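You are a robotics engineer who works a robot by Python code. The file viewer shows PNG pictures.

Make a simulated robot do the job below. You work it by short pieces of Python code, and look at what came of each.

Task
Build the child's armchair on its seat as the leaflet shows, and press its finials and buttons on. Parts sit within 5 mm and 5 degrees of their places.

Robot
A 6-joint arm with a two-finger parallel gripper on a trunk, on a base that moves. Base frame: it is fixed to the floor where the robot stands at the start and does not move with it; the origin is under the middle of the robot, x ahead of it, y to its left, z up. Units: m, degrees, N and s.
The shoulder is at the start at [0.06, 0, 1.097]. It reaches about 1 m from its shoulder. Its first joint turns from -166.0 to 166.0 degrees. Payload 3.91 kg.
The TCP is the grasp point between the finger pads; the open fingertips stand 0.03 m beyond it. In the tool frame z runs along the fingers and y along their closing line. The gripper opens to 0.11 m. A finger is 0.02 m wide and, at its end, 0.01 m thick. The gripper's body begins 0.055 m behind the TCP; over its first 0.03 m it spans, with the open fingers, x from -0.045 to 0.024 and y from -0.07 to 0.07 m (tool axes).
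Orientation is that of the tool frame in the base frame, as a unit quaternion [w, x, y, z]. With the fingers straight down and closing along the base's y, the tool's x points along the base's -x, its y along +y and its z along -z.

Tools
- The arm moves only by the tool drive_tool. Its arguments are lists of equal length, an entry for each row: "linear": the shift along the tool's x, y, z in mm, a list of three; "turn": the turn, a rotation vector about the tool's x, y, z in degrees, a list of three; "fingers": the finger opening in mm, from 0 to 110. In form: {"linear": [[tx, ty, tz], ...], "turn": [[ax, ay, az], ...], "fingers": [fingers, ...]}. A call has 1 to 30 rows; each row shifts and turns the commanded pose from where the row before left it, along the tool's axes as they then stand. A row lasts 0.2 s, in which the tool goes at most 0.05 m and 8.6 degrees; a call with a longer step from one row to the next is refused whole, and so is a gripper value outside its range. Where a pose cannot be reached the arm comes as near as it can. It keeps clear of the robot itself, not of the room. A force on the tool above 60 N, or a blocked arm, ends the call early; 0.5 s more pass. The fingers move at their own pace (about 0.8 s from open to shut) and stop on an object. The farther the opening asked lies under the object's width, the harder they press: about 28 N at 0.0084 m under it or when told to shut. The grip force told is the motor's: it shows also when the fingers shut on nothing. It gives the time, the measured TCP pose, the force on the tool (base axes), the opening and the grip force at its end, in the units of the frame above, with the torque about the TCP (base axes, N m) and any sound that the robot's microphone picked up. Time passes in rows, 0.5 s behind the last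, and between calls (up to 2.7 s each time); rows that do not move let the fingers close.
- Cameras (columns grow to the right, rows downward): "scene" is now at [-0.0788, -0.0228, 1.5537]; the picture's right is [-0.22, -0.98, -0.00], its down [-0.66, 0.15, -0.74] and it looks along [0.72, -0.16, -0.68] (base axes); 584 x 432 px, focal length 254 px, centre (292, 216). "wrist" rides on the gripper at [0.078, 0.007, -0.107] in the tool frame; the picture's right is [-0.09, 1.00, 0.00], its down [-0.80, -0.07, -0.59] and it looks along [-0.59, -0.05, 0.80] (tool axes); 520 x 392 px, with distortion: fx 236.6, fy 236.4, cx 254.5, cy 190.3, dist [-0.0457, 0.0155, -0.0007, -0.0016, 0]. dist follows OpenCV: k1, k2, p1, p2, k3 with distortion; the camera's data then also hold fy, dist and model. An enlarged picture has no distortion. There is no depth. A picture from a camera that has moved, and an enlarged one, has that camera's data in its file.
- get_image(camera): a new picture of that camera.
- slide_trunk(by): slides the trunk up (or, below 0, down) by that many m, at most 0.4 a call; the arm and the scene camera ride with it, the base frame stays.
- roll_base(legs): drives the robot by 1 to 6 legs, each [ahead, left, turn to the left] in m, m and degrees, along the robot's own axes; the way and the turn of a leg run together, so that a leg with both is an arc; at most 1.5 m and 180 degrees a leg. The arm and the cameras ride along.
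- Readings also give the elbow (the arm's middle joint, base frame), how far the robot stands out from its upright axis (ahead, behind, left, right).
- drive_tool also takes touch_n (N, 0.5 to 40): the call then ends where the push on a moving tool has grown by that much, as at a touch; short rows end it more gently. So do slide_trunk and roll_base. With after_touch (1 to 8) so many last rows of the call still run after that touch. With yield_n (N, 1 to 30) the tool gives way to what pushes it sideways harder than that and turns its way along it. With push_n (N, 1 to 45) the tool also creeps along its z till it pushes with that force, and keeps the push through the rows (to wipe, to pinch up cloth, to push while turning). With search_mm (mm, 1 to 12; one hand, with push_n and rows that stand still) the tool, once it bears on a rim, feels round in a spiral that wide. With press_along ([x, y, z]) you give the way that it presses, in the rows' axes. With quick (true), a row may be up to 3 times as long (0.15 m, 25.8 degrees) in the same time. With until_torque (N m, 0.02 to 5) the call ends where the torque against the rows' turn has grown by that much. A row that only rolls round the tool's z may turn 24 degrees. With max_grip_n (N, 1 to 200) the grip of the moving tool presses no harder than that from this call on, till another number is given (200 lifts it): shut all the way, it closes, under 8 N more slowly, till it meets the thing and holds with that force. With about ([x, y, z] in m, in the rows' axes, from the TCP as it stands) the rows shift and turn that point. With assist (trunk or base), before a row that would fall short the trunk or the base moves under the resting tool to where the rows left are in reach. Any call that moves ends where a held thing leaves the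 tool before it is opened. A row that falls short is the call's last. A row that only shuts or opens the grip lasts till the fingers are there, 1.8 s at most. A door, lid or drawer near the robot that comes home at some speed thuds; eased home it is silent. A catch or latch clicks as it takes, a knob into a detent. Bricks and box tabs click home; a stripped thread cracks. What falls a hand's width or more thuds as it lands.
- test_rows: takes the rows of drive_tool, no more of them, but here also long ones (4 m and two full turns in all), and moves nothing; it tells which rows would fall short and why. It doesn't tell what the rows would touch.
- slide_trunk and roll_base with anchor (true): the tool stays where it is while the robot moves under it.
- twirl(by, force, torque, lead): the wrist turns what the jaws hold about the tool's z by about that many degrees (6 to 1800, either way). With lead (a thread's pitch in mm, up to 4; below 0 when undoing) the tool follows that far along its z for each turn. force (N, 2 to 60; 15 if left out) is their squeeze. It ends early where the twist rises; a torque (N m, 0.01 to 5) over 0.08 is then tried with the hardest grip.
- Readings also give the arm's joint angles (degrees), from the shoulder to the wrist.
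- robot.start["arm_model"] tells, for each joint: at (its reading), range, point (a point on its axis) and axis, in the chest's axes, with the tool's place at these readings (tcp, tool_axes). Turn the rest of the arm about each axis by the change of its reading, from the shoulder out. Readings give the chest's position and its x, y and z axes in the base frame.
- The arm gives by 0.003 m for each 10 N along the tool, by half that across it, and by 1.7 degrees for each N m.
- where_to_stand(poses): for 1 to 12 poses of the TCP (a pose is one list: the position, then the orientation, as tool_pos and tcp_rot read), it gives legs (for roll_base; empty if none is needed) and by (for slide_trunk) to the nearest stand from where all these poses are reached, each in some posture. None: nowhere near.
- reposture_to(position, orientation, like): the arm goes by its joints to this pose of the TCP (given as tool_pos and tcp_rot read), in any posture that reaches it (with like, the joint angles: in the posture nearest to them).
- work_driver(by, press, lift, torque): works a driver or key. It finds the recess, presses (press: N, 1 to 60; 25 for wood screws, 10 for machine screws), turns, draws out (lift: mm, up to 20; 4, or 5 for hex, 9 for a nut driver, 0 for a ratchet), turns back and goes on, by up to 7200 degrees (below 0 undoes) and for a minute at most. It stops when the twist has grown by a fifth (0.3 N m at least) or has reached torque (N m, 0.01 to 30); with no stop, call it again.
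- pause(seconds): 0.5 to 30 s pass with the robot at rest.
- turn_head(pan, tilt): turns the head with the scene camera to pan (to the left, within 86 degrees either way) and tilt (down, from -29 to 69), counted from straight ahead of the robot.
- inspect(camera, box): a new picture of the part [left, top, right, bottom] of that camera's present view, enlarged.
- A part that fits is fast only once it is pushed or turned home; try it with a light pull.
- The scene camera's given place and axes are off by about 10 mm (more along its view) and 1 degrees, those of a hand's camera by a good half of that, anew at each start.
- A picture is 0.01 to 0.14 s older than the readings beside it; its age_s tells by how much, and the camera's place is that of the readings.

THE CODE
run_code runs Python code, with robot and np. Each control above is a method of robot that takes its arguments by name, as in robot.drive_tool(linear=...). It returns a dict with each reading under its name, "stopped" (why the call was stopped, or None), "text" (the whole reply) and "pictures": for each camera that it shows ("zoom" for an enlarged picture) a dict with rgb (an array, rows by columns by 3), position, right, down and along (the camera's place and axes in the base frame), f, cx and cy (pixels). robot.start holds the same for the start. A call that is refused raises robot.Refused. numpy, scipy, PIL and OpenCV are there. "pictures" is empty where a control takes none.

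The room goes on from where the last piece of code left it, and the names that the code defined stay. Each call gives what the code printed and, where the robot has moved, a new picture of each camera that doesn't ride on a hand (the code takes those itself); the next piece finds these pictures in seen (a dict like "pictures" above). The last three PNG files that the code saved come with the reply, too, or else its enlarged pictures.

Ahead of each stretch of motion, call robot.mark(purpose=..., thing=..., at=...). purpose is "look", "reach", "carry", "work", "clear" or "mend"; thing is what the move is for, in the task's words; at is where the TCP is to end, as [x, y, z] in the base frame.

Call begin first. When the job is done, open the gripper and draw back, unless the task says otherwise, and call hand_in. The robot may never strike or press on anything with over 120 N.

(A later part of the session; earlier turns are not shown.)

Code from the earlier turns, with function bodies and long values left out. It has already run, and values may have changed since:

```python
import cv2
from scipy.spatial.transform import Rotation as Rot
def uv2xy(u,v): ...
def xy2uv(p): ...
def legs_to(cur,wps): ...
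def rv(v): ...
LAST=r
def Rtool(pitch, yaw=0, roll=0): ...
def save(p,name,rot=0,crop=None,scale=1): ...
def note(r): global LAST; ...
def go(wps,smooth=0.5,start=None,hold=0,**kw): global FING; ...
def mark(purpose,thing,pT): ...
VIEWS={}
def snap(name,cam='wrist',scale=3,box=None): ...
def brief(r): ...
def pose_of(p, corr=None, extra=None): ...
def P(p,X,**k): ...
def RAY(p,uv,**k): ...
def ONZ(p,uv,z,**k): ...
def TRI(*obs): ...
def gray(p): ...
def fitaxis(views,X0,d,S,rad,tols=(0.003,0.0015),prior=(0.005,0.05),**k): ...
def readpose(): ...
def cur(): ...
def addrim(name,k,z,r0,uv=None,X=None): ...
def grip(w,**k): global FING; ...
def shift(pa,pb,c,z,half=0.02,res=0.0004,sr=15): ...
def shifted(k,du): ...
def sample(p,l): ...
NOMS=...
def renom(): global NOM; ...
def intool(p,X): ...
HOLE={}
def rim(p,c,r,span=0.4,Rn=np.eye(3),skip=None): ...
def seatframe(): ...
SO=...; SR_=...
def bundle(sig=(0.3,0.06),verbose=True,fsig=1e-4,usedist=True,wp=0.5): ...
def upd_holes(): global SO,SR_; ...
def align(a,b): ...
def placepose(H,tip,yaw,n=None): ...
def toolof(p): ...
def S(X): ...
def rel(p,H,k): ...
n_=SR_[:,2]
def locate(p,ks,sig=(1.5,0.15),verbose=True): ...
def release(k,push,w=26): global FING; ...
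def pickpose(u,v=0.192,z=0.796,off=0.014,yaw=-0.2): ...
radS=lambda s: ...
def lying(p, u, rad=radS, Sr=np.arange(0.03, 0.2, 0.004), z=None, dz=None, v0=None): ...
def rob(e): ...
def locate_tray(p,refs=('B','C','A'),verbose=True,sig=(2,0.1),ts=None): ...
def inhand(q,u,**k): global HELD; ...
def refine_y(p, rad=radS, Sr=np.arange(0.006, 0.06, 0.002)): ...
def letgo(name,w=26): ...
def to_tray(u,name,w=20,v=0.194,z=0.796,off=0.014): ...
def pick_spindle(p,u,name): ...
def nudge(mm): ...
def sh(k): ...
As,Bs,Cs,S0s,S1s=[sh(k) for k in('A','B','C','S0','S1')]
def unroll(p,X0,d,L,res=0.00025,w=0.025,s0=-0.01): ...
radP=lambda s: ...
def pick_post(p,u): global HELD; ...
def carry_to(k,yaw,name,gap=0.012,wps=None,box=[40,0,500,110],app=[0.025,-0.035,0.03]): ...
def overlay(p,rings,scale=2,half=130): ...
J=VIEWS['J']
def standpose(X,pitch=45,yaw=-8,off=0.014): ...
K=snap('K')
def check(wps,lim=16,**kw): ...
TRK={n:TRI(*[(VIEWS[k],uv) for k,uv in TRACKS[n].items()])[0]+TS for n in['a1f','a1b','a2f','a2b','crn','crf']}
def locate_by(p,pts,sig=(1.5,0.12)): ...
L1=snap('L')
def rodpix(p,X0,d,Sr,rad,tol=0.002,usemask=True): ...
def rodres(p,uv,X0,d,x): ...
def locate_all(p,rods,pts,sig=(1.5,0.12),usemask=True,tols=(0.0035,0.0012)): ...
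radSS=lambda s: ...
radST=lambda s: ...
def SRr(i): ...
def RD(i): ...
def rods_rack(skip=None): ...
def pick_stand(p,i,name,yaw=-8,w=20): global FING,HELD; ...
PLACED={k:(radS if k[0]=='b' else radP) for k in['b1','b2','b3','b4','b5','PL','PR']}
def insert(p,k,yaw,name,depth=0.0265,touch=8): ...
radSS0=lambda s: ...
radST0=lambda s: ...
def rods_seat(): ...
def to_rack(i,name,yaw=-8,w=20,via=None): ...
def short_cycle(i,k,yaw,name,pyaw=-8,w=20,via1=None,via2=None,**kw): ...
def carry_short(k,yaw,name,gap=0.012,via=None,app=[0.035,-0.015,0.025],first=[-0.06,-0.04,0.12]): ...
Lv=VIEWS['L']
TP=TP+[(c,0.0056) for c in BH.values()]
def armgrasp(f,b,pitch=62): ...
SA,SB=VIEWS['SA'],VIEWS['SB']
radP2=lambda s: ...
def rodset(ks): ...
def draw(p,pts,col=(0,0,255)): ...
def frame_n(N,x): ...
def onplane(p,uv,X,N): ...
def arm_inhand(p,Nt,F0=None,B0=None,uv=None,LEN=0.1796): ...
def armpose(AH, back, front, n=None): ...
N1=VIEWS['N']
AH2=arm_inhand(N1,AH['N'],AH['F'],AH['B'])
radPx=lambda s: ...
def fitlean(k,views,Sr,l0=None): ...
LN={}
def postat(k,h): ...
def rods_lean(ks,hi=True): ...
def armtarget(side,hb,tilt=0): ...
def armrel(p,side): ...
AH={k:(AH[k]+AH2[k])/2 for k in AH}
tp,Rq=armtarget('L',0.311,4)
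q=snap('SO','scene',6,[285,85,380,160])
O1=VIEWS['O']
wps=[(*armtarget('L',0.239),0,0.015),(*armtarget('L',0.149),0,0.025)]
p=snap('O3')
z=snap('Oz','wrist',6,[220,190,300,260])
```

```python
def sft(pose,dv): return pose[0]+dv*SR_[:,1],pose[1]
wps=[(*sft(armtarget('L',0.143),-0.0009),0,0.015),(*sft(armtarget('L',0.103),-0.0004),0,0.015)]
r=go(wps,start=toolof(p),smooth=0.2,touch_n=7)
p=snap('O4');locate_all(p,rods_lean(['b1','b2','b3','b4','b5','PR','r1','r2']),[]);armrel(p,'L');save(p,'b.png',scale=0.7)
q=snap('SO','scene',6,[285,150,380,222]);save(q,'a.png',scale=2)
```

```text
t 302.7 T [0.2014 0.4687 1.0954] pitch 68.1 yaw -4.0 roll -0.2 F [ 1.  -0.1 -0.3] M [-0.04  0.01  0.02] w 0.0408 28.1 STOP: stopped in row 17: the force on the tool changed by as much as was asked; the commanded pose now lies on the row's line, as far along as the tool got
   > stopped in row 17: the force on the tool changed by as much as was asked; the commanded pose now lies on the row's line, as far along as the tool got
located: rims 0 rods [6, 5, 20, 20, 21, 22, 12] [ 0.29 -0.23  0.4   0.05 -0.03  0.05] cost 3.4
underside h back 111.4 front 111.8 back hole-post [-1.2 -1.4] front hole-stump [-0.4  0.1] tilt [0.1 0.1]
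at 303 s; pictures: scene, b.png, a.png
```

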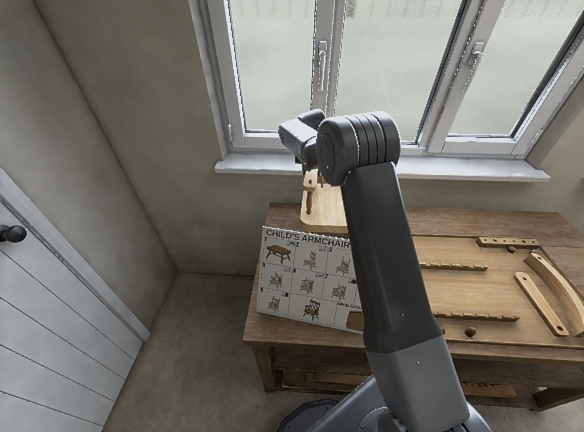

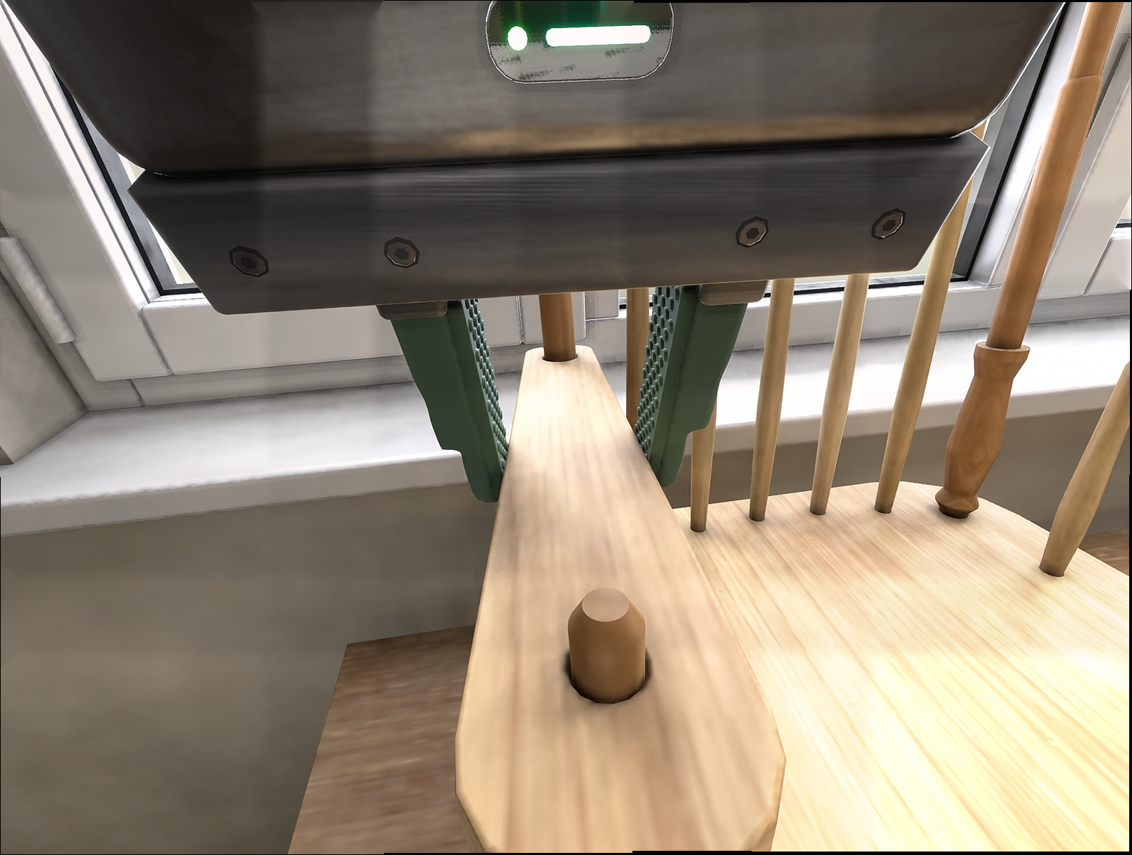

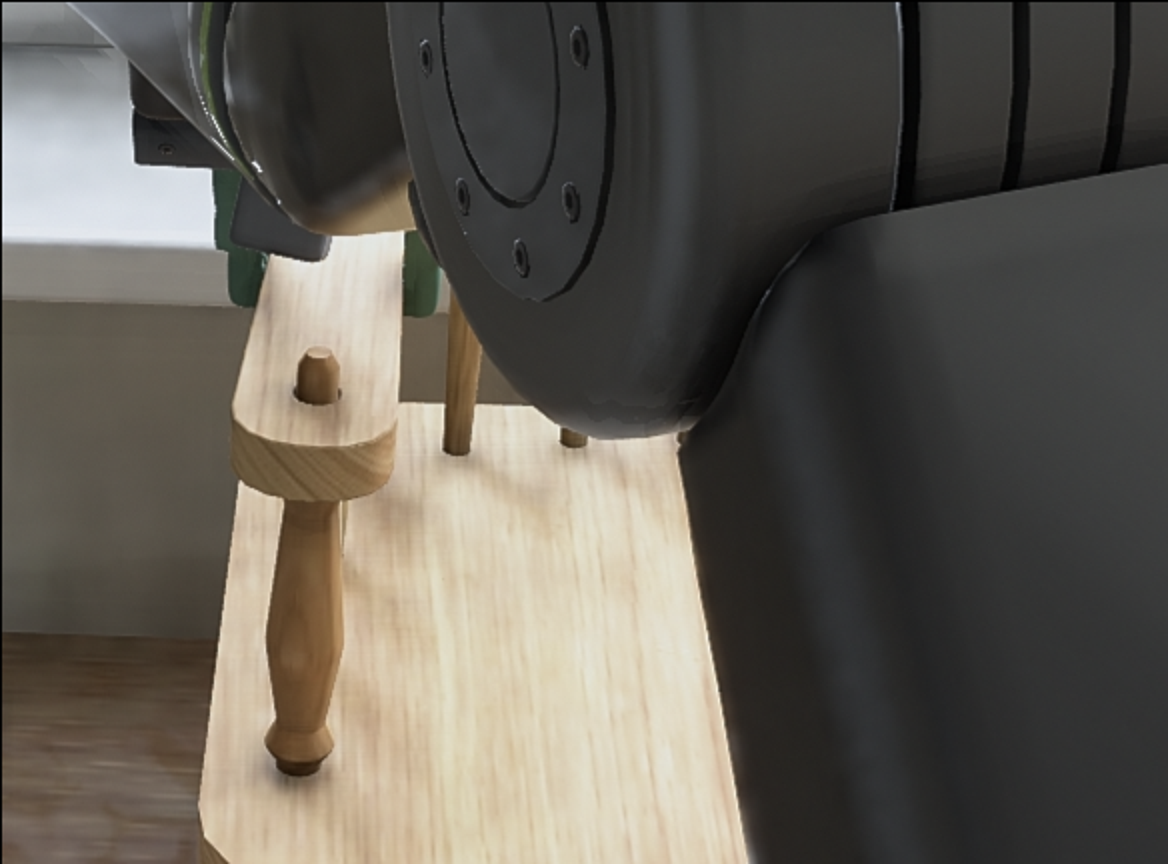

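```python
t,R=toolof(p);Ft=t+R@AH['F'];o,d=RAY(p,(605/.7,604/.7));N=R@AH['N'];M_=np.stack([d,-N],1);sol=np.linalg.lstsq(M_,Ft-o,rcond=None)[0];print('tenon above the armrest',sol[1])
letgo('the left armrest',w=58)
t,R=cur()
wps=[(t-0.06*R[:,2],R,None,0.15),([0.22,0.36,1.20],Rtool(72,-8),58)]
assert check(wps);r=go(wps)
q=snap('P1');save(q,'c.png',scale=0.6)
G,Ra,ya=armgrasp(TRK['a2f'],TRK['a2b']);print(G,ya)
mark('reach','the right armrest',G)
L=legs_to(LAST['robot x, y, heading'],[(*uv2xy(0.57,-0.305),15.2)])
r=note(robot.roll_base(legs=L));brief(r);print(xy2uv(r['robot x, y, heading']))
wps=[([0.78,0.24,1.08],Rtool(88,-85),56),(G+[-0.01,0,0.11],Rtool(70,ya-360 if ya>0 else ya),54),(G+[0,0,0.05],Ra,54,0.12)]
assert check(wps);r=go(wps)
p=snap('M6');NOMS.append(sample(p,LAST));save(p,'a.png',scale=0.8)
q=snap('SC','scene',6,[225,100,340,235]);save(q,'b.png')
```

```text
tenon above the armrest 0.012983304781771274
t 303.7 T [0.2011 0.4689 1.0954] pitch 68.2 yaw -4.0 roll -0.2 F [ 0.2 -0.6 -0.7] M [0.   0.02 0.  ] w 0.058 0.1  
   > mean force: [0.02, -0.14, -0.24]
OK rows 7 err 0.0 min [-76  39   0  45 -10  59  28] max [-74  57   0  60 -10  66  32] step [0 5 0 5 0 2 2] end [-76  39   0  60 -10  66  32]
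t 305.6 T [0.2205 0.3595 1.1972] pitch 71.6 yaw -7.8 roll -0.2 F [0.  0.8 0.7] M [-0.01 -0.01  0.01] w 0.058 0.1  
[0.9879 0.185  0.8004] 179.78285267179868
t 307.8 T [0.4741 0.3594 1.1986] pitch 71.6 yaw -8.1 roll -0.3 F [-0.6  0.4 -0.6] M [ 0.01 -0.02  0.05] w 0.058 0.0  
[ 0.5664 -0.3057]
OK rows 27 err 0.0 min [-75  35   0  54 -13  61  34] max [-26  75   0  79  -3  77 157] step [4 4 0 3 1 2 7] end [-26  75   0  54 -13  77 157]
t 314.1 T [0.9856 0.1856 0.8491] pitch 62.2 yaw 179.6 roll -0.3 F [0.2 0.9 0.1] M [-0.03 -0.   -0.02] w 0.0549 0.0
at 314 s; pictures: scene, c.png, a.png, b.png
```

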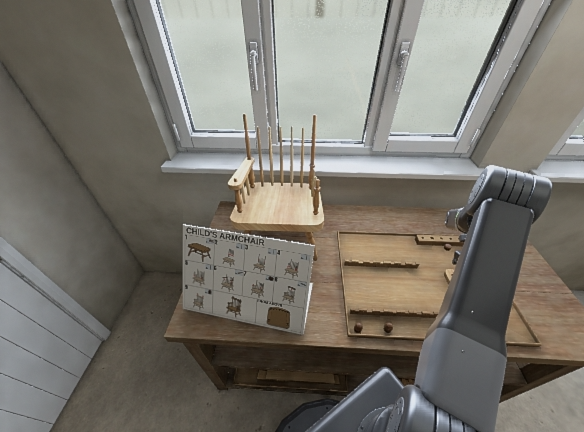

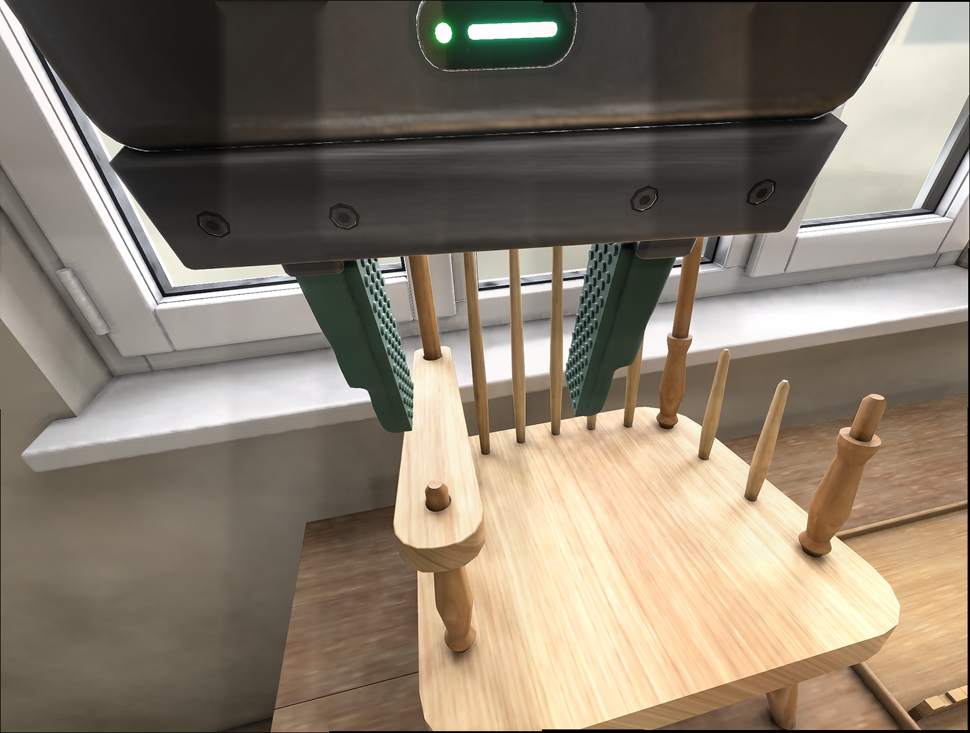

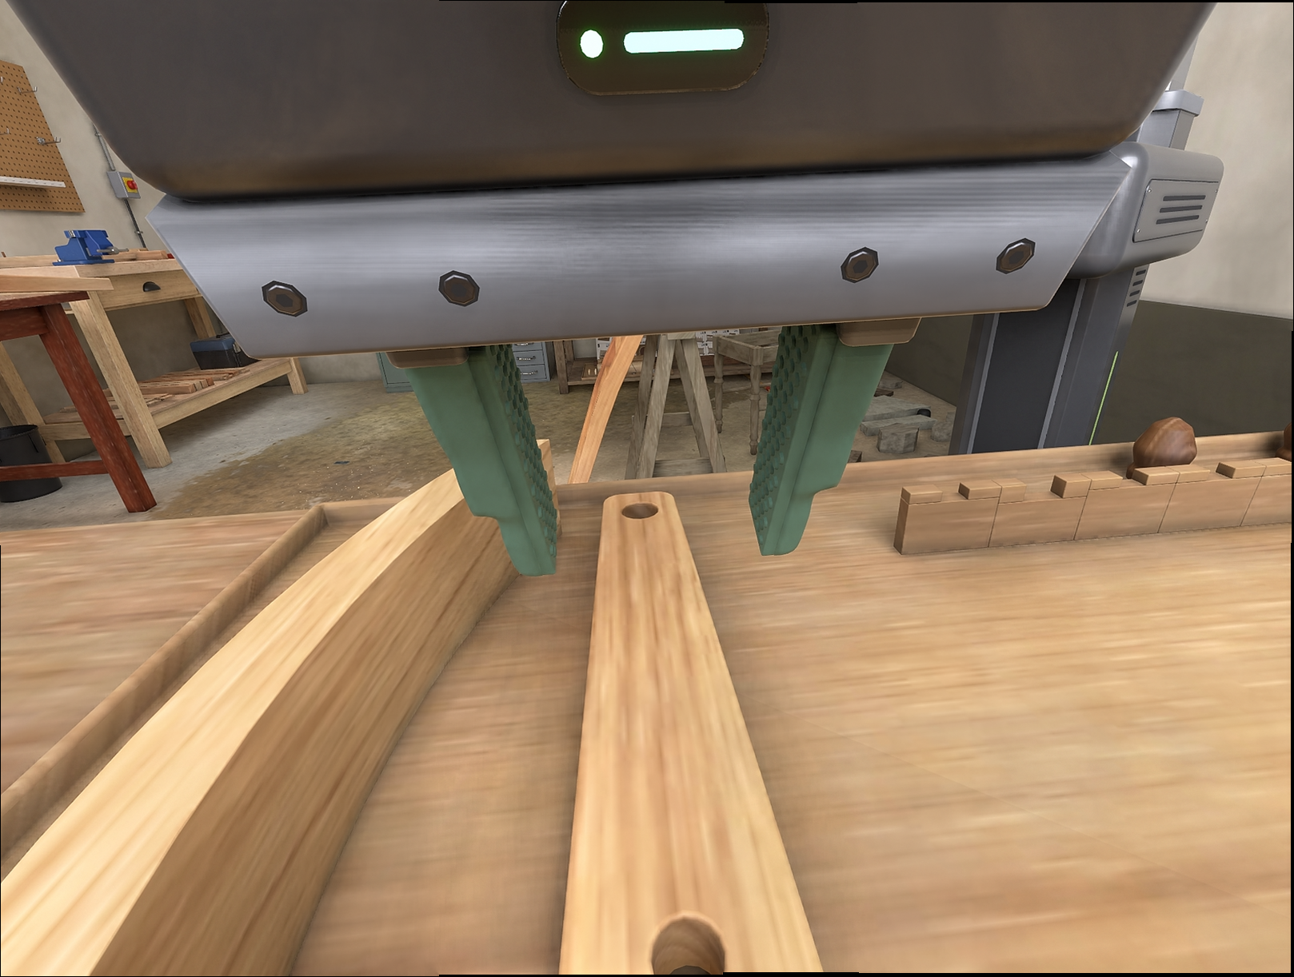

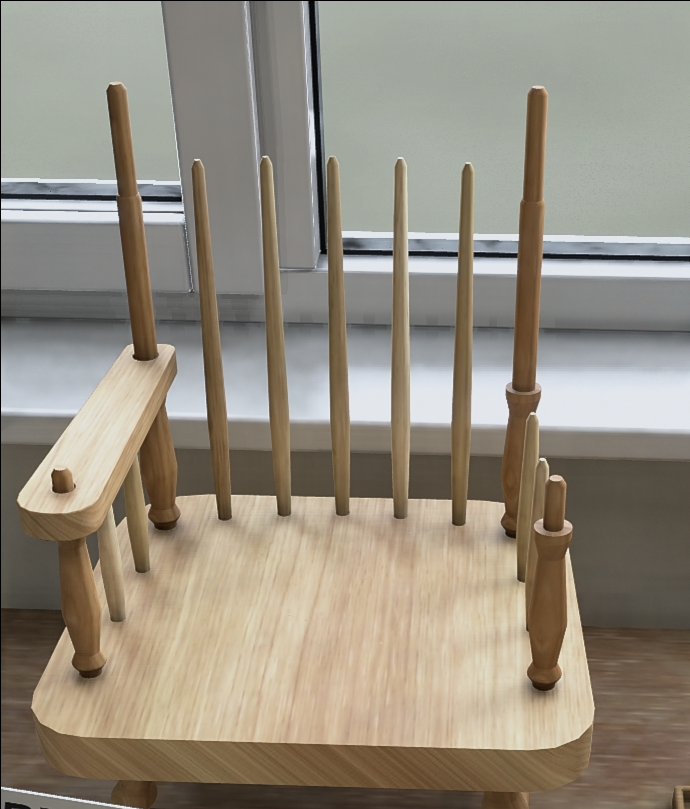

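```python
cb,r1,e=rim(p,ONZ(p,(640/.8,510/.8),0.7836),0.0084);print(cb,r1,e,TRK['a2b'])
cf=ONZ(p,(688/.8,951/.8),0.784);print(cf,np.linalg.norm(cb-cf),TRK['a2f'])
dd=(cb-cf)/np.linalg.norm(cb-cf);cf=cf-0.0005*dd
G,Ra,ya=armgrasp(cf,cb);print(G,ya)
r=go([(G+[0,0,0.03],Ra,54,0.025),(G,Ra,54,0.025)],start=toolof(p),smooth=0.2,touch_n=6)
assert not r['stopped']
q4=snap('M4');t,R=toolof(q4);c2,r1,e=rim(q4,cb,0.0084,span=0.7);y=((c2-t)@R)[1];print(t,c2,y);save(q4,'b.png',scale=0.5)
assert abs(y)<0.004
r=grip(0)
q=snap('M5');NOMS.append(sample(q,LAST));Rm=Rot.from_matrix([q4['tool'][1],q['tool'][1],Ra]).mean().as_matrix()
AHL=AH;AH=arm_inhand(q,Rm.T@np.array([0,0,1.]),AHL['F'],AHL['B']);print(AH);save(q,'a.png',scale=0.7)
```

```text
[0.9872 0.0772 0.7836] 0.008345627172657369 0.08824551532662842 [0.9875 0.0753 0.7835]
[0.9885 0.2554 0.784 ] 0.17823256612321445 [0.9881 0.255  0.7842]
[0.988  0.186  0.8004] 179.5701096356999
t 316.8 T [0.9863 0.1873 0.8013] pitch 61.9 yaw 179.7 roll 0.2 F [ 0.1 -0.1  0.5] M [-0.03 -0.01  0.02] w 0.0549 0.0  
[0.9863 0.1873 0.8013] [0.9859 0.0759 0.7836] 0.000192756494794242
t 318.1 T [0.9869 0.1875 0.7985] pitch 61.7 yaw 179.6 roll 0.1 F [-0.6 -0.1 -0.4] M [ 0.12 -0.01  0.05] w 0.0407 28.3  
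   > mean force: [0.06, 0.07, 0.03]
dia 13.13 16.83 res 0.05 0.11 px [868.6 940.6] [798.1 511.4]
{'F': array([ 0.0683,  0.    , -0.0152]), 'B': array([-0.0904, -0.0001,  0.0688]), 'N': array([-0.4716,  0.0018, -0.8818])}
at 318 s; pictures: scene, b.png, a.png
```

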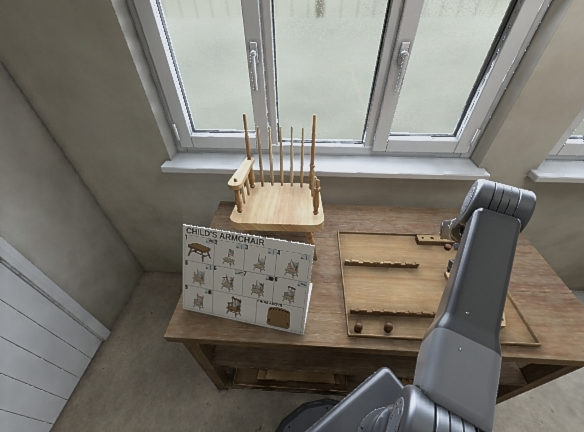

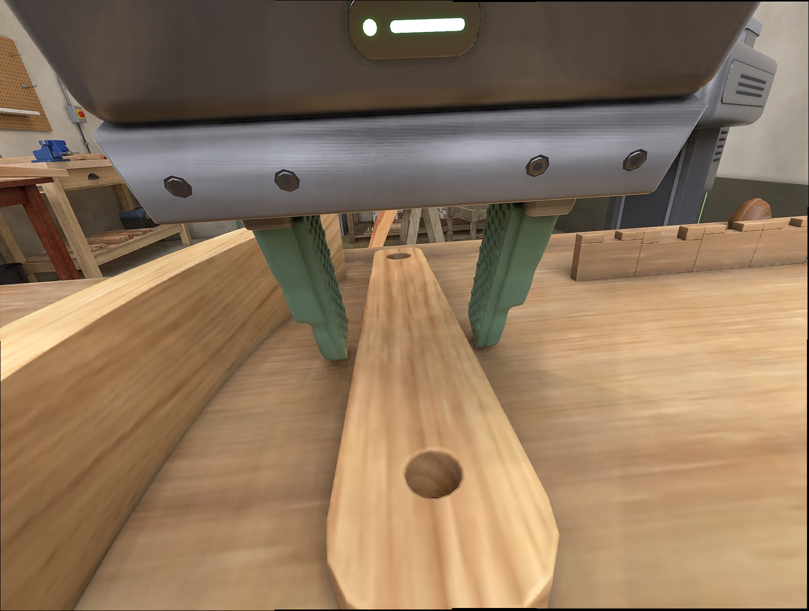

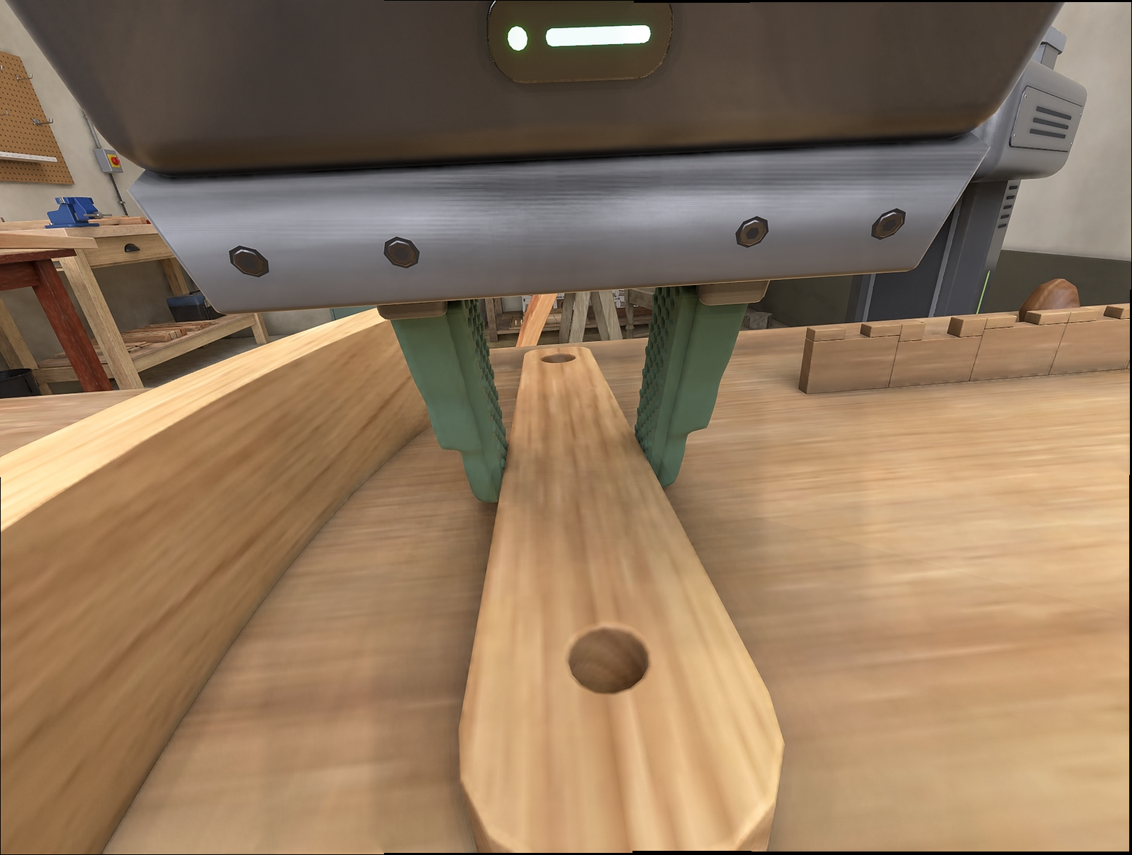

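```python
P1=VIEWS['P1'];P1['full']=True;SC=VIEWS['SC']
locate_all(P1,rods_lean(['b1','b2','b3','b4','b5','PR','r1','r2','SR','SL'],hi=False),[]);locate_all(SC,rodset(['b1','b2','b3','b4','b5','SL','SR']),[],sig=(2,0.1),usemask=False)
LN['SR']=fitlean('SR',[SA,SB,SC,N1,P1],np.r_[np.arange(0.065,0.1,0.003),np.arange(0.13,0.146,0.002)],LN['SR'])
for k in['r1','r2']: LN[k]=fitlean(k,[SA,SB,SC,N1,P1],np.arange(0.06,0.125,0.003),LN[k])
LN['PR']=fitlean('PR',[SA,SB,SC,O1,P1],np.r_[np.arange(0.135,0.24,0.005),np.arange(0.255,0.305,0.005)],LN['PR'])
LN['PL']=fitlean('PL',[SC,P1],np.r_[np.arange(0.15,0.24,0.005),np.arange(0.255,0.305,0.005)],LN['PL'])
tp,Rq=armtarget('R',0.311,4);t,R=cur()
w1=[(t+[0,0,0.085],R,0,0.15),([0.82,0.25,1.08],Rtool(75,-90),0),([0.61,0.36,1.27],Rtool(66,-2),0),(tp+[0.03,-0.04,0.002],Rq,0),(tp,Rq,0,0.1)]
assert check(w1);mark('carry','the right armrest',armtarget('R',0.11)[0]);r=go(w1)
p=snap('O5');NOMS.append(sample(p,LAST));AH2=arm_inhand(p,AH['N'],AH['F'],AH['B']);print(AH2)
locate_all(p,rods_lean(['b1','b2','b3','b4','b5','PL']),[]);armrel(p,'R');save(p,'a.png',scale=0.8)
```

```text
located: rims 0 rods [10, 10, 5, 9, 9, 16, 16, 13, 13] [ 0.76 -0.53  0.95  0.04 -0.   -0.01] cost 4.3
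located: rims 0 rods [10, 10, 10, 10, 10, 6, 5] [-0.21  0.01 -0.01 -0.   -0.01 -0.  ] cost 1.9
SR lean mrad [-0.4 18.4] [20, 20, 20, 20, 20] med 0.96
r1 lean mrad [-1.3 19.8] [22, 17, 21, 22, 22] med 0.48
r2 lean mrad [-1.4 19.2] [16, 21, 21, 22, 22] med 0.5
PR lean mrad [ 1.1 24. ] [31, 31, 31, 31, 12] med 0.59
PL lean mrad [-8.3 21.2] [28, 15] med 0.41
OK rows 34 err 0.0 min [-72  31   0  20 -20  58  12] max [-26  79   0  80  -5  80 159] step [2 4 0 8 2 3 8] end [-72  54   0  20  -5  80  12]
t 326.6 T [0.471  0.4891 1.2878] pitch 63.6 yaw 4.4 roll 0.7 F [ 0.1  0.6 -0.8] M [ 0.01 -0.02  0.  ] w 0.0407 28.1  
dia 14.11 17.23 res 0.07 0.2 px [869.4 935.6] [798.1 511.1]
{'F': array([ 0.0676, -0.0002, -0.0147]), 'B': array([-0.0911, -0.0001,  0.0693]), 'N': array([-0.4716,  0.0018, -0.8818])}
located: rims 0 rods [33, 33, 33, 29, 27, 24] [ 0.8   0.12 -0.31  0.05  0.03 -0.08] cost 5.4
underside h back 312.7 front 299.2 back hole-post [ 1.7 -2.1] front hole-stump [1.1 3.6] tilt [ 0.3 -4.1]
at 327 s; pictures: scene, a.png
```

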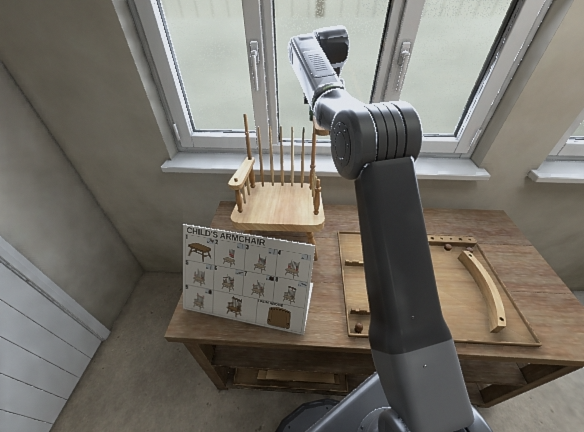

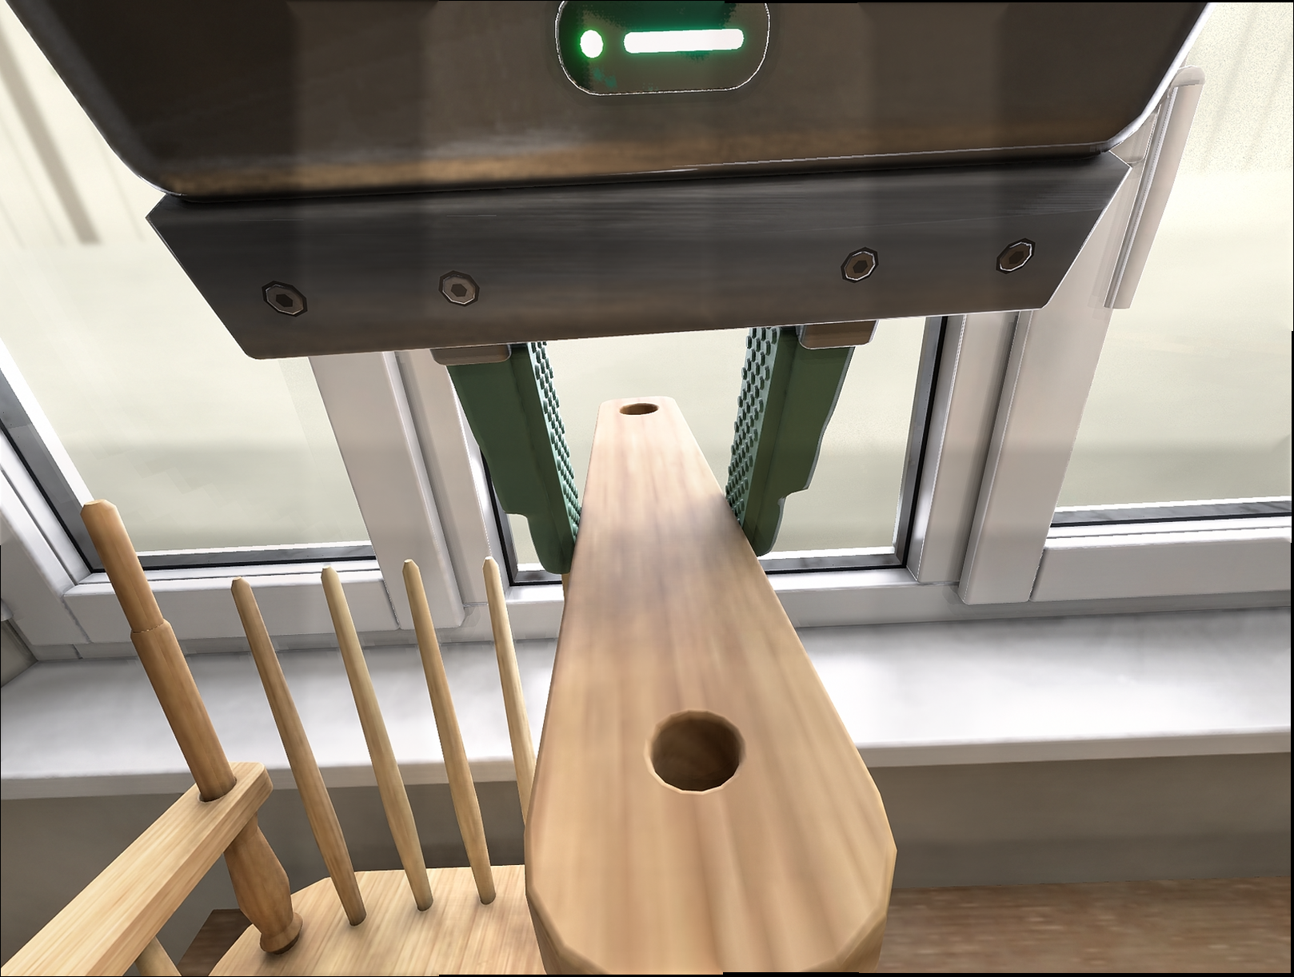

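```python
O5=p;O5['full']=True
KS=['b1','b2','b3','b4','b5','PL','l1','l2']
wps=[(*armtarget('R',0.305,4),0,0.015),(*armtarget('R',0.28,2.5),0,0.025),(*armtarget('R',0.245,0),0,0.025)]
assert check(wps,start=toolof(p));mark('work','the right armrest',armtarget('R',0.11)[0])
r=go(wps,start=toolof(p),smooth=0.2,touch_n=3)
p=snap('O6');locate_all(p,rods_lean(KS[:6]),[]);armrel(p,'R')
z=snap('Oz','wrist',6,[220,190,300,260]);save(z,'a.png',scale=2)
```

```text
OK rows 16 err 0.0 min [-72  53   0  21  -5  76  12] max [-71  55   0  27  -4  80  13] step [0 0 0 1 0 0 0] end [-71  55   0  27  -4  76  13]
t 329.7 T [0.4692 0.484  1.2291] pitch 67.6 yaw 5.0 roll 0.6 F [ 0.4 -0.4 -1.8] M [ 0.02 -0.02  0.01] w 0.0407 27.7  
located: rims 0 rods [33, 33, 33, 27, 19, 24] [ 0.93 -0.16  0.39  0.05  0.05 -0.05] cost 4.9
underside h back 245.9 front 244.9 back hole-post [-0.7 -0.5] front hole-stump [0.3 3.3] tilt [-0.1 -0.1]
at 330 s; pictures: scene, a.png
```

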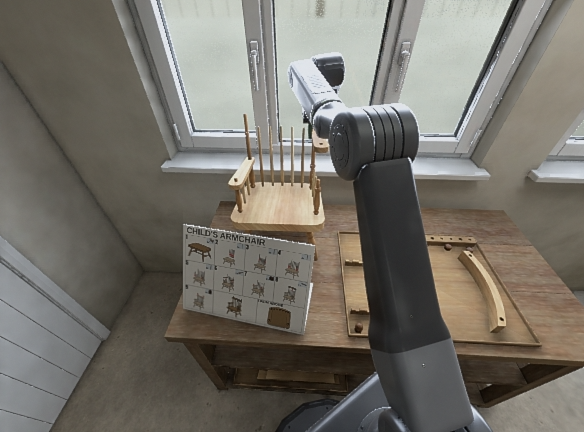

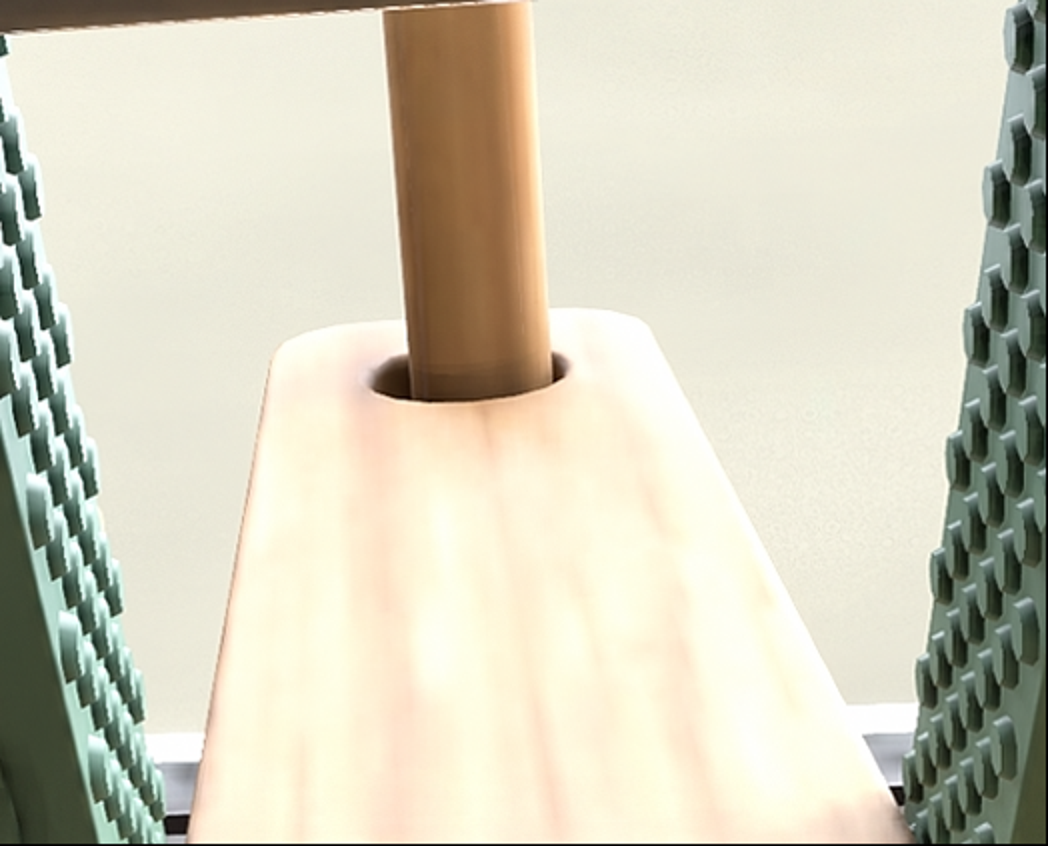

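```python
wps=[(*armtarget('R',0.239),0,0.015),(*armtarget('R',0.149),0,0.025)]
r=go(wps,start=toolof(p),smooth=0.2,touch_n=3)
p=snap('O7');locate_all(p,rods_lean(KS[:6]),[]);armrel(p,'R')
if not r['stopped']:
    wps=[(*sft(armtarget('R',0.143),-0.0006),0,0.015),(*sft(armtarget('R',0.103),-0.0003),0,0.015)]
    r=go(wps,start=toolof(p),smooth=0.2,touch_n=7)
    p=snap('O8');locate_all(p,rods_lean(KS[:6]),[]);armrel(p,'R')
save(p,'a.png',scale=0.7)
q=snap('SO','scene',6,[260,140,350,222]);save(q,'b.png',scale=1.5)
```

```text
t 334.4 T [0.4696 0.4727 1.1323] pitch 67.6 yaw 4.5 roll 0.6 F [ 0.7 -0.1 -1.7] M [-0.04  0.02  0.01] w 0.0407 28.3  
located: rims 0 rods [33, 26, 26, 14, 9, 19] [ 0.25  0.1  -0.16  0.03  0.03 -0.05] cost 3.9
underside h back 148.4 front 147.5 back hole-post [ 0.3 -0.1] front hole-stump [-0.4  1.2] tilt [-0.1 -0.1]
t 338.3 T [0.4687 0.4677 1.0944] pitch 67.8 yaw 4.8 roll 0.9 F [-0.7  0.4  0.1] M [0.02 0.01 0.  ] w 0.0407 27.9 STOP: stopped in row 17: the force on the tool changed by as much as was asked; the commanded pose now lies on the row's line, as far along as the tool got
   > stopped in row 17: the force on the tool changed by as much as was asked; the commanded pose now lies on the row's line, as far along as the tool got
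located: rims 0 rods [32, 21, 21, 8, 3, 15] [ 0.95  0.31 -0.68  0.04  0.04 -0.09] cost 4.3
underside h back 110.0 front 109.4 back hole-post [-0.7 -1. ] front hole-stump [-0.2 -0.5] tilt [0.1 0.1]
at 338 s; pictures: scene, a.png, b.png
```

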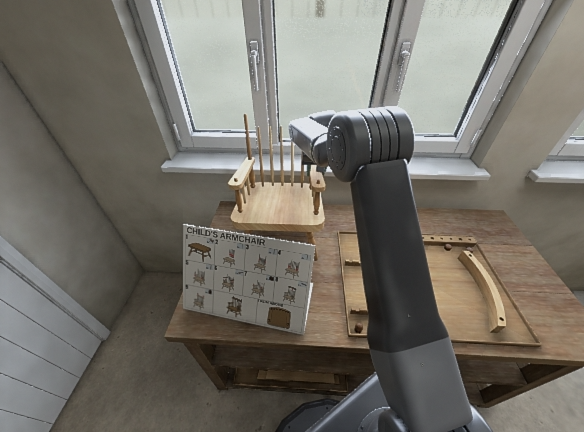

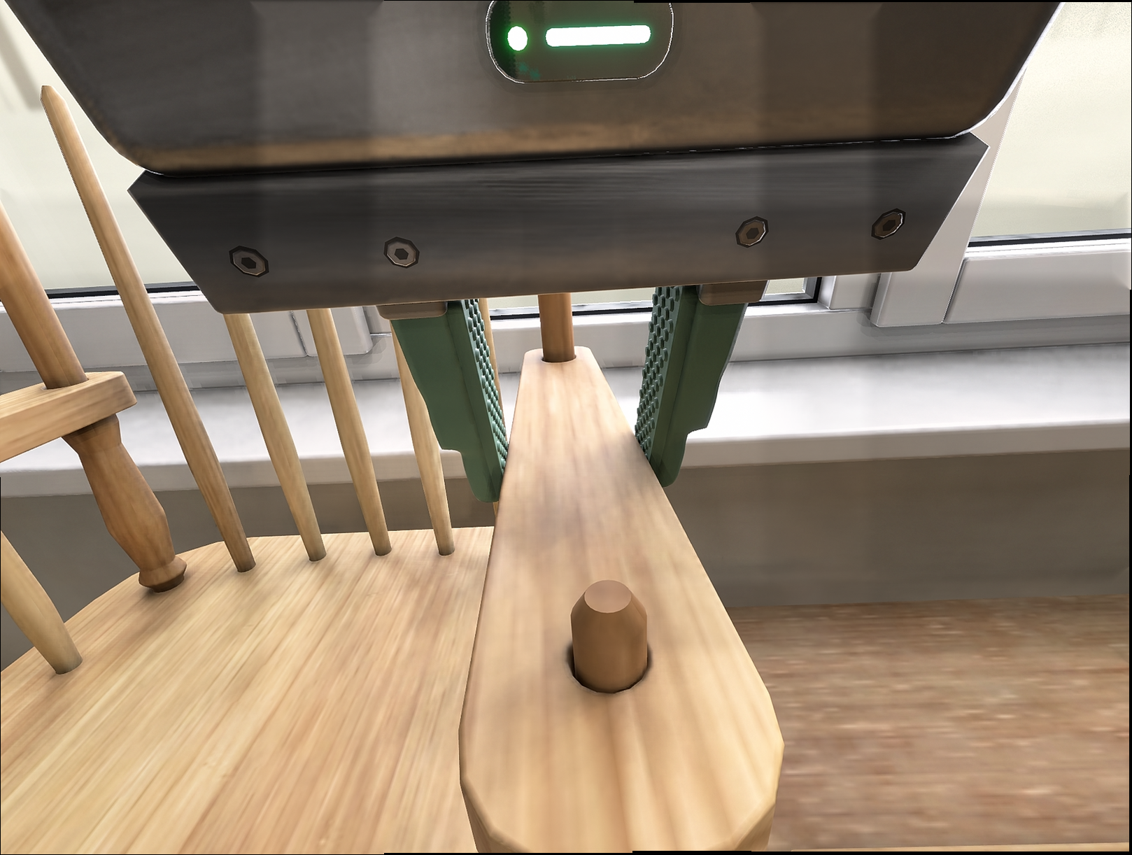

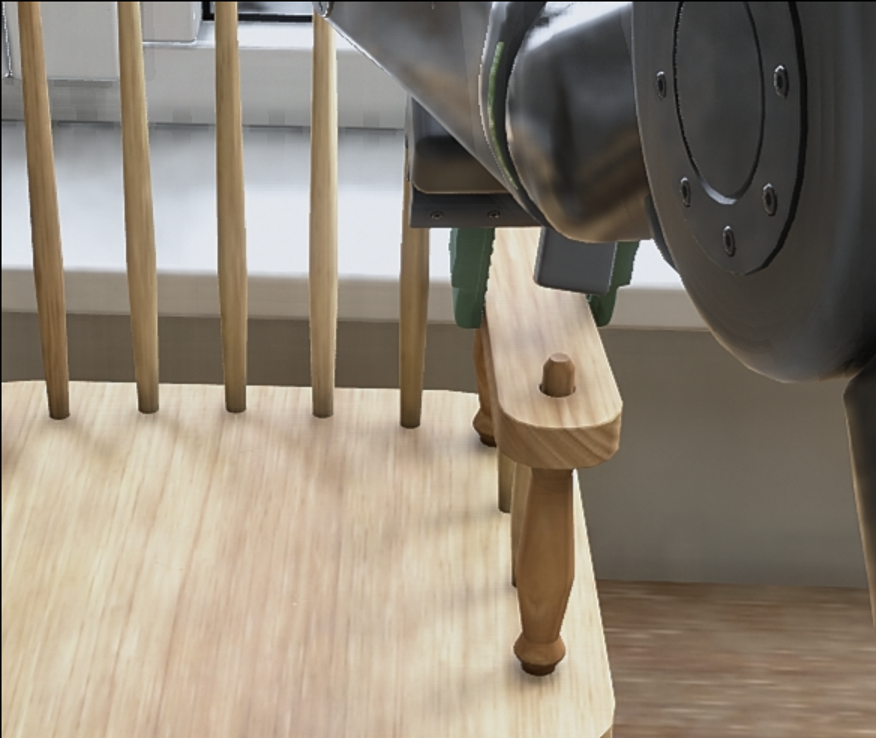

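```python
def lathe_view(p,c,half=0.022,z0=-0.012,z1=0.04,res=0.0001,ax=np.array([0,0,1.])):
    o,_=pose_of(p);n=np.cross(ax,c-o);n/=np.linalg.norm(n);tt=np.arange(-half,half,res);zz=np.arange(z1,z0,-res)
    uv=P(p,c+tt[None,:,None]*-n+zz[:,None,None]*ax).astype(np.float32);im=cv2.remap(p['rgb'],uv[...,0],uv[...,1],cv2.INTER_CUBIC);im=np.clip((im/255.)**0.7*255,0,255).astype(np.uint8)
    for k in range(0,int(z1*1000)+1,5):
        y=int((z1-k/1000)/res);cv2.line(im,(0,y),(25,y),(0,0,255),1);cv2.putText(im,str(k),(27,y+4),0,0.4,(0,0,255),1)
    for k in(-15,-10,0,10,15):
        x=int((half+k/1000)/res);cv2.line(im,(x,0),(x,im.shape[0]),(0,255,0) if k else (255,0,0),1)
    return im
b1c,e=TRI((J,(1103,800)),(K,(1143,850)),(L1,(873/.8,688/.8)));print(b1c,e)
b2c,e=TRI((J,(1185,750)),(Lv,(594/.7,692/.7)));print(b2c,e)
BT=[np.array([*b1c[:2],0.7665]),np.array([*b2c[:2],0.7665])]
M3=VIEWS['M6']
f1,e=TRI((VIEWS['H5'],(502/.6,654/.6)),(S1s,(823,590)));f2,e2=TRI((VIEWS['H5'],(682/.6,624/.6)),(As,(470,1103)),(Bs,(513,1107)),(Cs,(389,1125)));print(f2,e2)
save(np.vstack([np.hstack([lathe_view(v,BT[i]) for v,i in[(J,0),(K,0),(L1,0),(Lv,1)]]),np.hstack([lathe_view(v,np.array([*f2[:2],0.7665])) for v in(M3,S0s,VIEWS['M5'],As)])]),'a.png')
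```

```text
[1.0289 0.3997 0.7745] [0.13, 0.24, 0.17]
[1.1069 0.3853 0.7742] [0.14, 0.14]
[0.7085 0.0526 0.7793] [0.63, 0.99, 0.55, 0.13]
at 338 s; pictures: a.png
```

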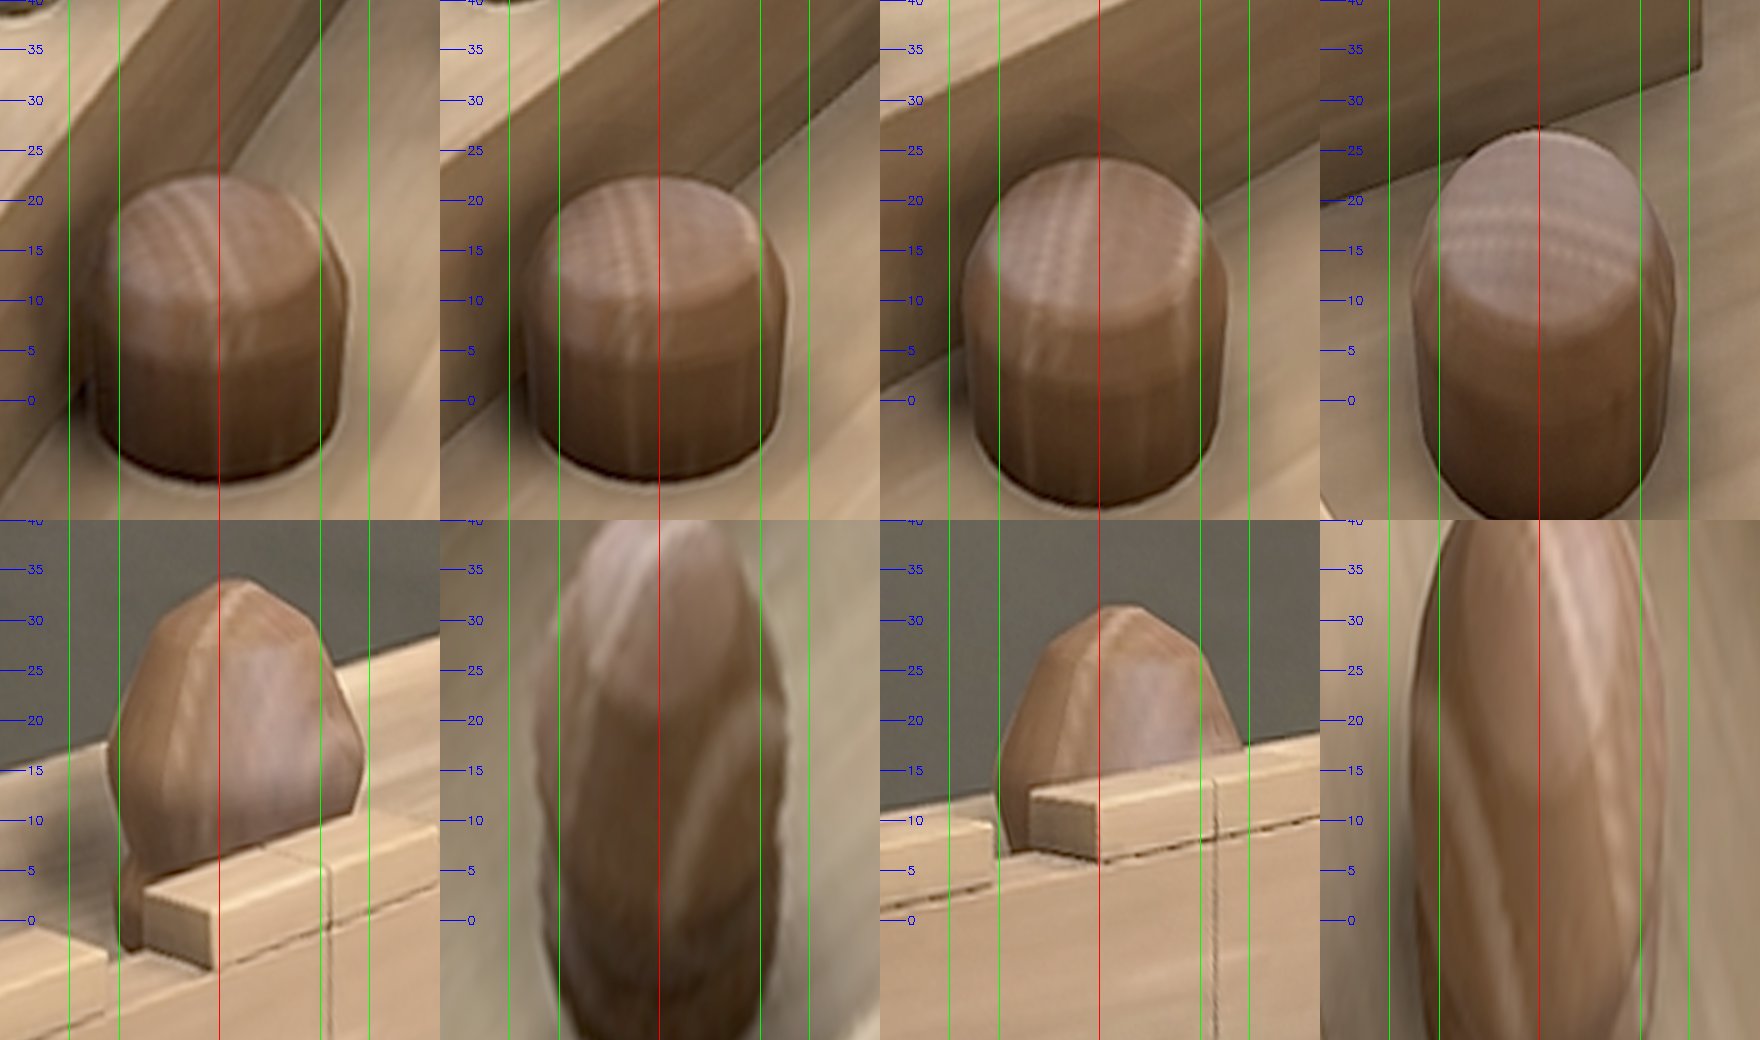

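```python
O8=VIEWS['O8'];O4=VIEWS['O4']
TEN={'SL':onplane(O4,(605/.7,604/.7),SO+0.1405*n_,n_),'SR':onplane(O8,(607/.7,596/.7),SO+0.1405*n_,n_)}
for k in TEN: print(k,S(TEN[k])-S(HOLE[k]))
def knobgrasp(c,pitch,yaw,low=0.0018,hc=0.0105):
    R=Rtool(pitch,yaw);sp,cp=np.sin(np.radians(pitch)),np.cos(np.radians(pitch));dl=(hc-low-0.01*cp)/sp
    return c+[0,0,hc]-(0.03-dl)*R[:,2],R
letgo('the right armrest',w=56)
G,Rb=knobgrasp(BT[0],70,0);print(G)
t,R=cur()
wps=[(t-0.07*R[:,2],R,None,0.15),([0.66,0.37,1.13],Rtool(74,0),46),(G+[-0.03,-0.02,0.11],Rb,40),(G+[0,-0.004,0.045],Rb,40,0.12)]
assert check(wps);mark('reach','the left button',G);r=go(wps)
p=snap('Q');NOMS.append(sample(p,LAST));locate_all(p,[],TP[2:3]+TP[6:]);print(toolof(p)[0]);save(p,'a.png',scale=0.8)
save(np.hstack([lathe_view(p,BT[0],z0=-0.02),lathe_view(p,BT[1],z0=-0.02)]),'b.png')
```

```text
SL [  0.5368   3.3284 140.7906]
SR [  0.0336   2.7354 140.4211]
t 339.3 T [0.4688 0.4667 1.0934] pitch 67.8 yaw 4.9 roll 0.8 F [-0.3 -1.3  0.8] M [-0.02 -0.01  0.  ] w 0.0563 0.0  
   > mean force: [-0.04, -0.03, 0.43]
[1.0289 0.3914 0.7999]
OK rows 22 err 0.0 min [-72  42   0  35  -5  45 -38] max [-24  80   0  66  14  59  15] step [4 4 0 4 2 3 4] end [-24  80   0  35  14  48 -38]
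t 344.2 T [1.031  0.388  0.8452] pitch 70.3 yaw 0.1 roll -0.0 F [0.3 0.1 0.3] M [-0.01 -0.    0.02] w 0.0401 0.2  
located: rims 4 rods [] [-1.95  0.64 -2.69  0.04  0.01 -0.02] cost 2.9
[1.0289 0.3857 0.8463]
at 344 s; pictures: scene, a.png, b.png
```

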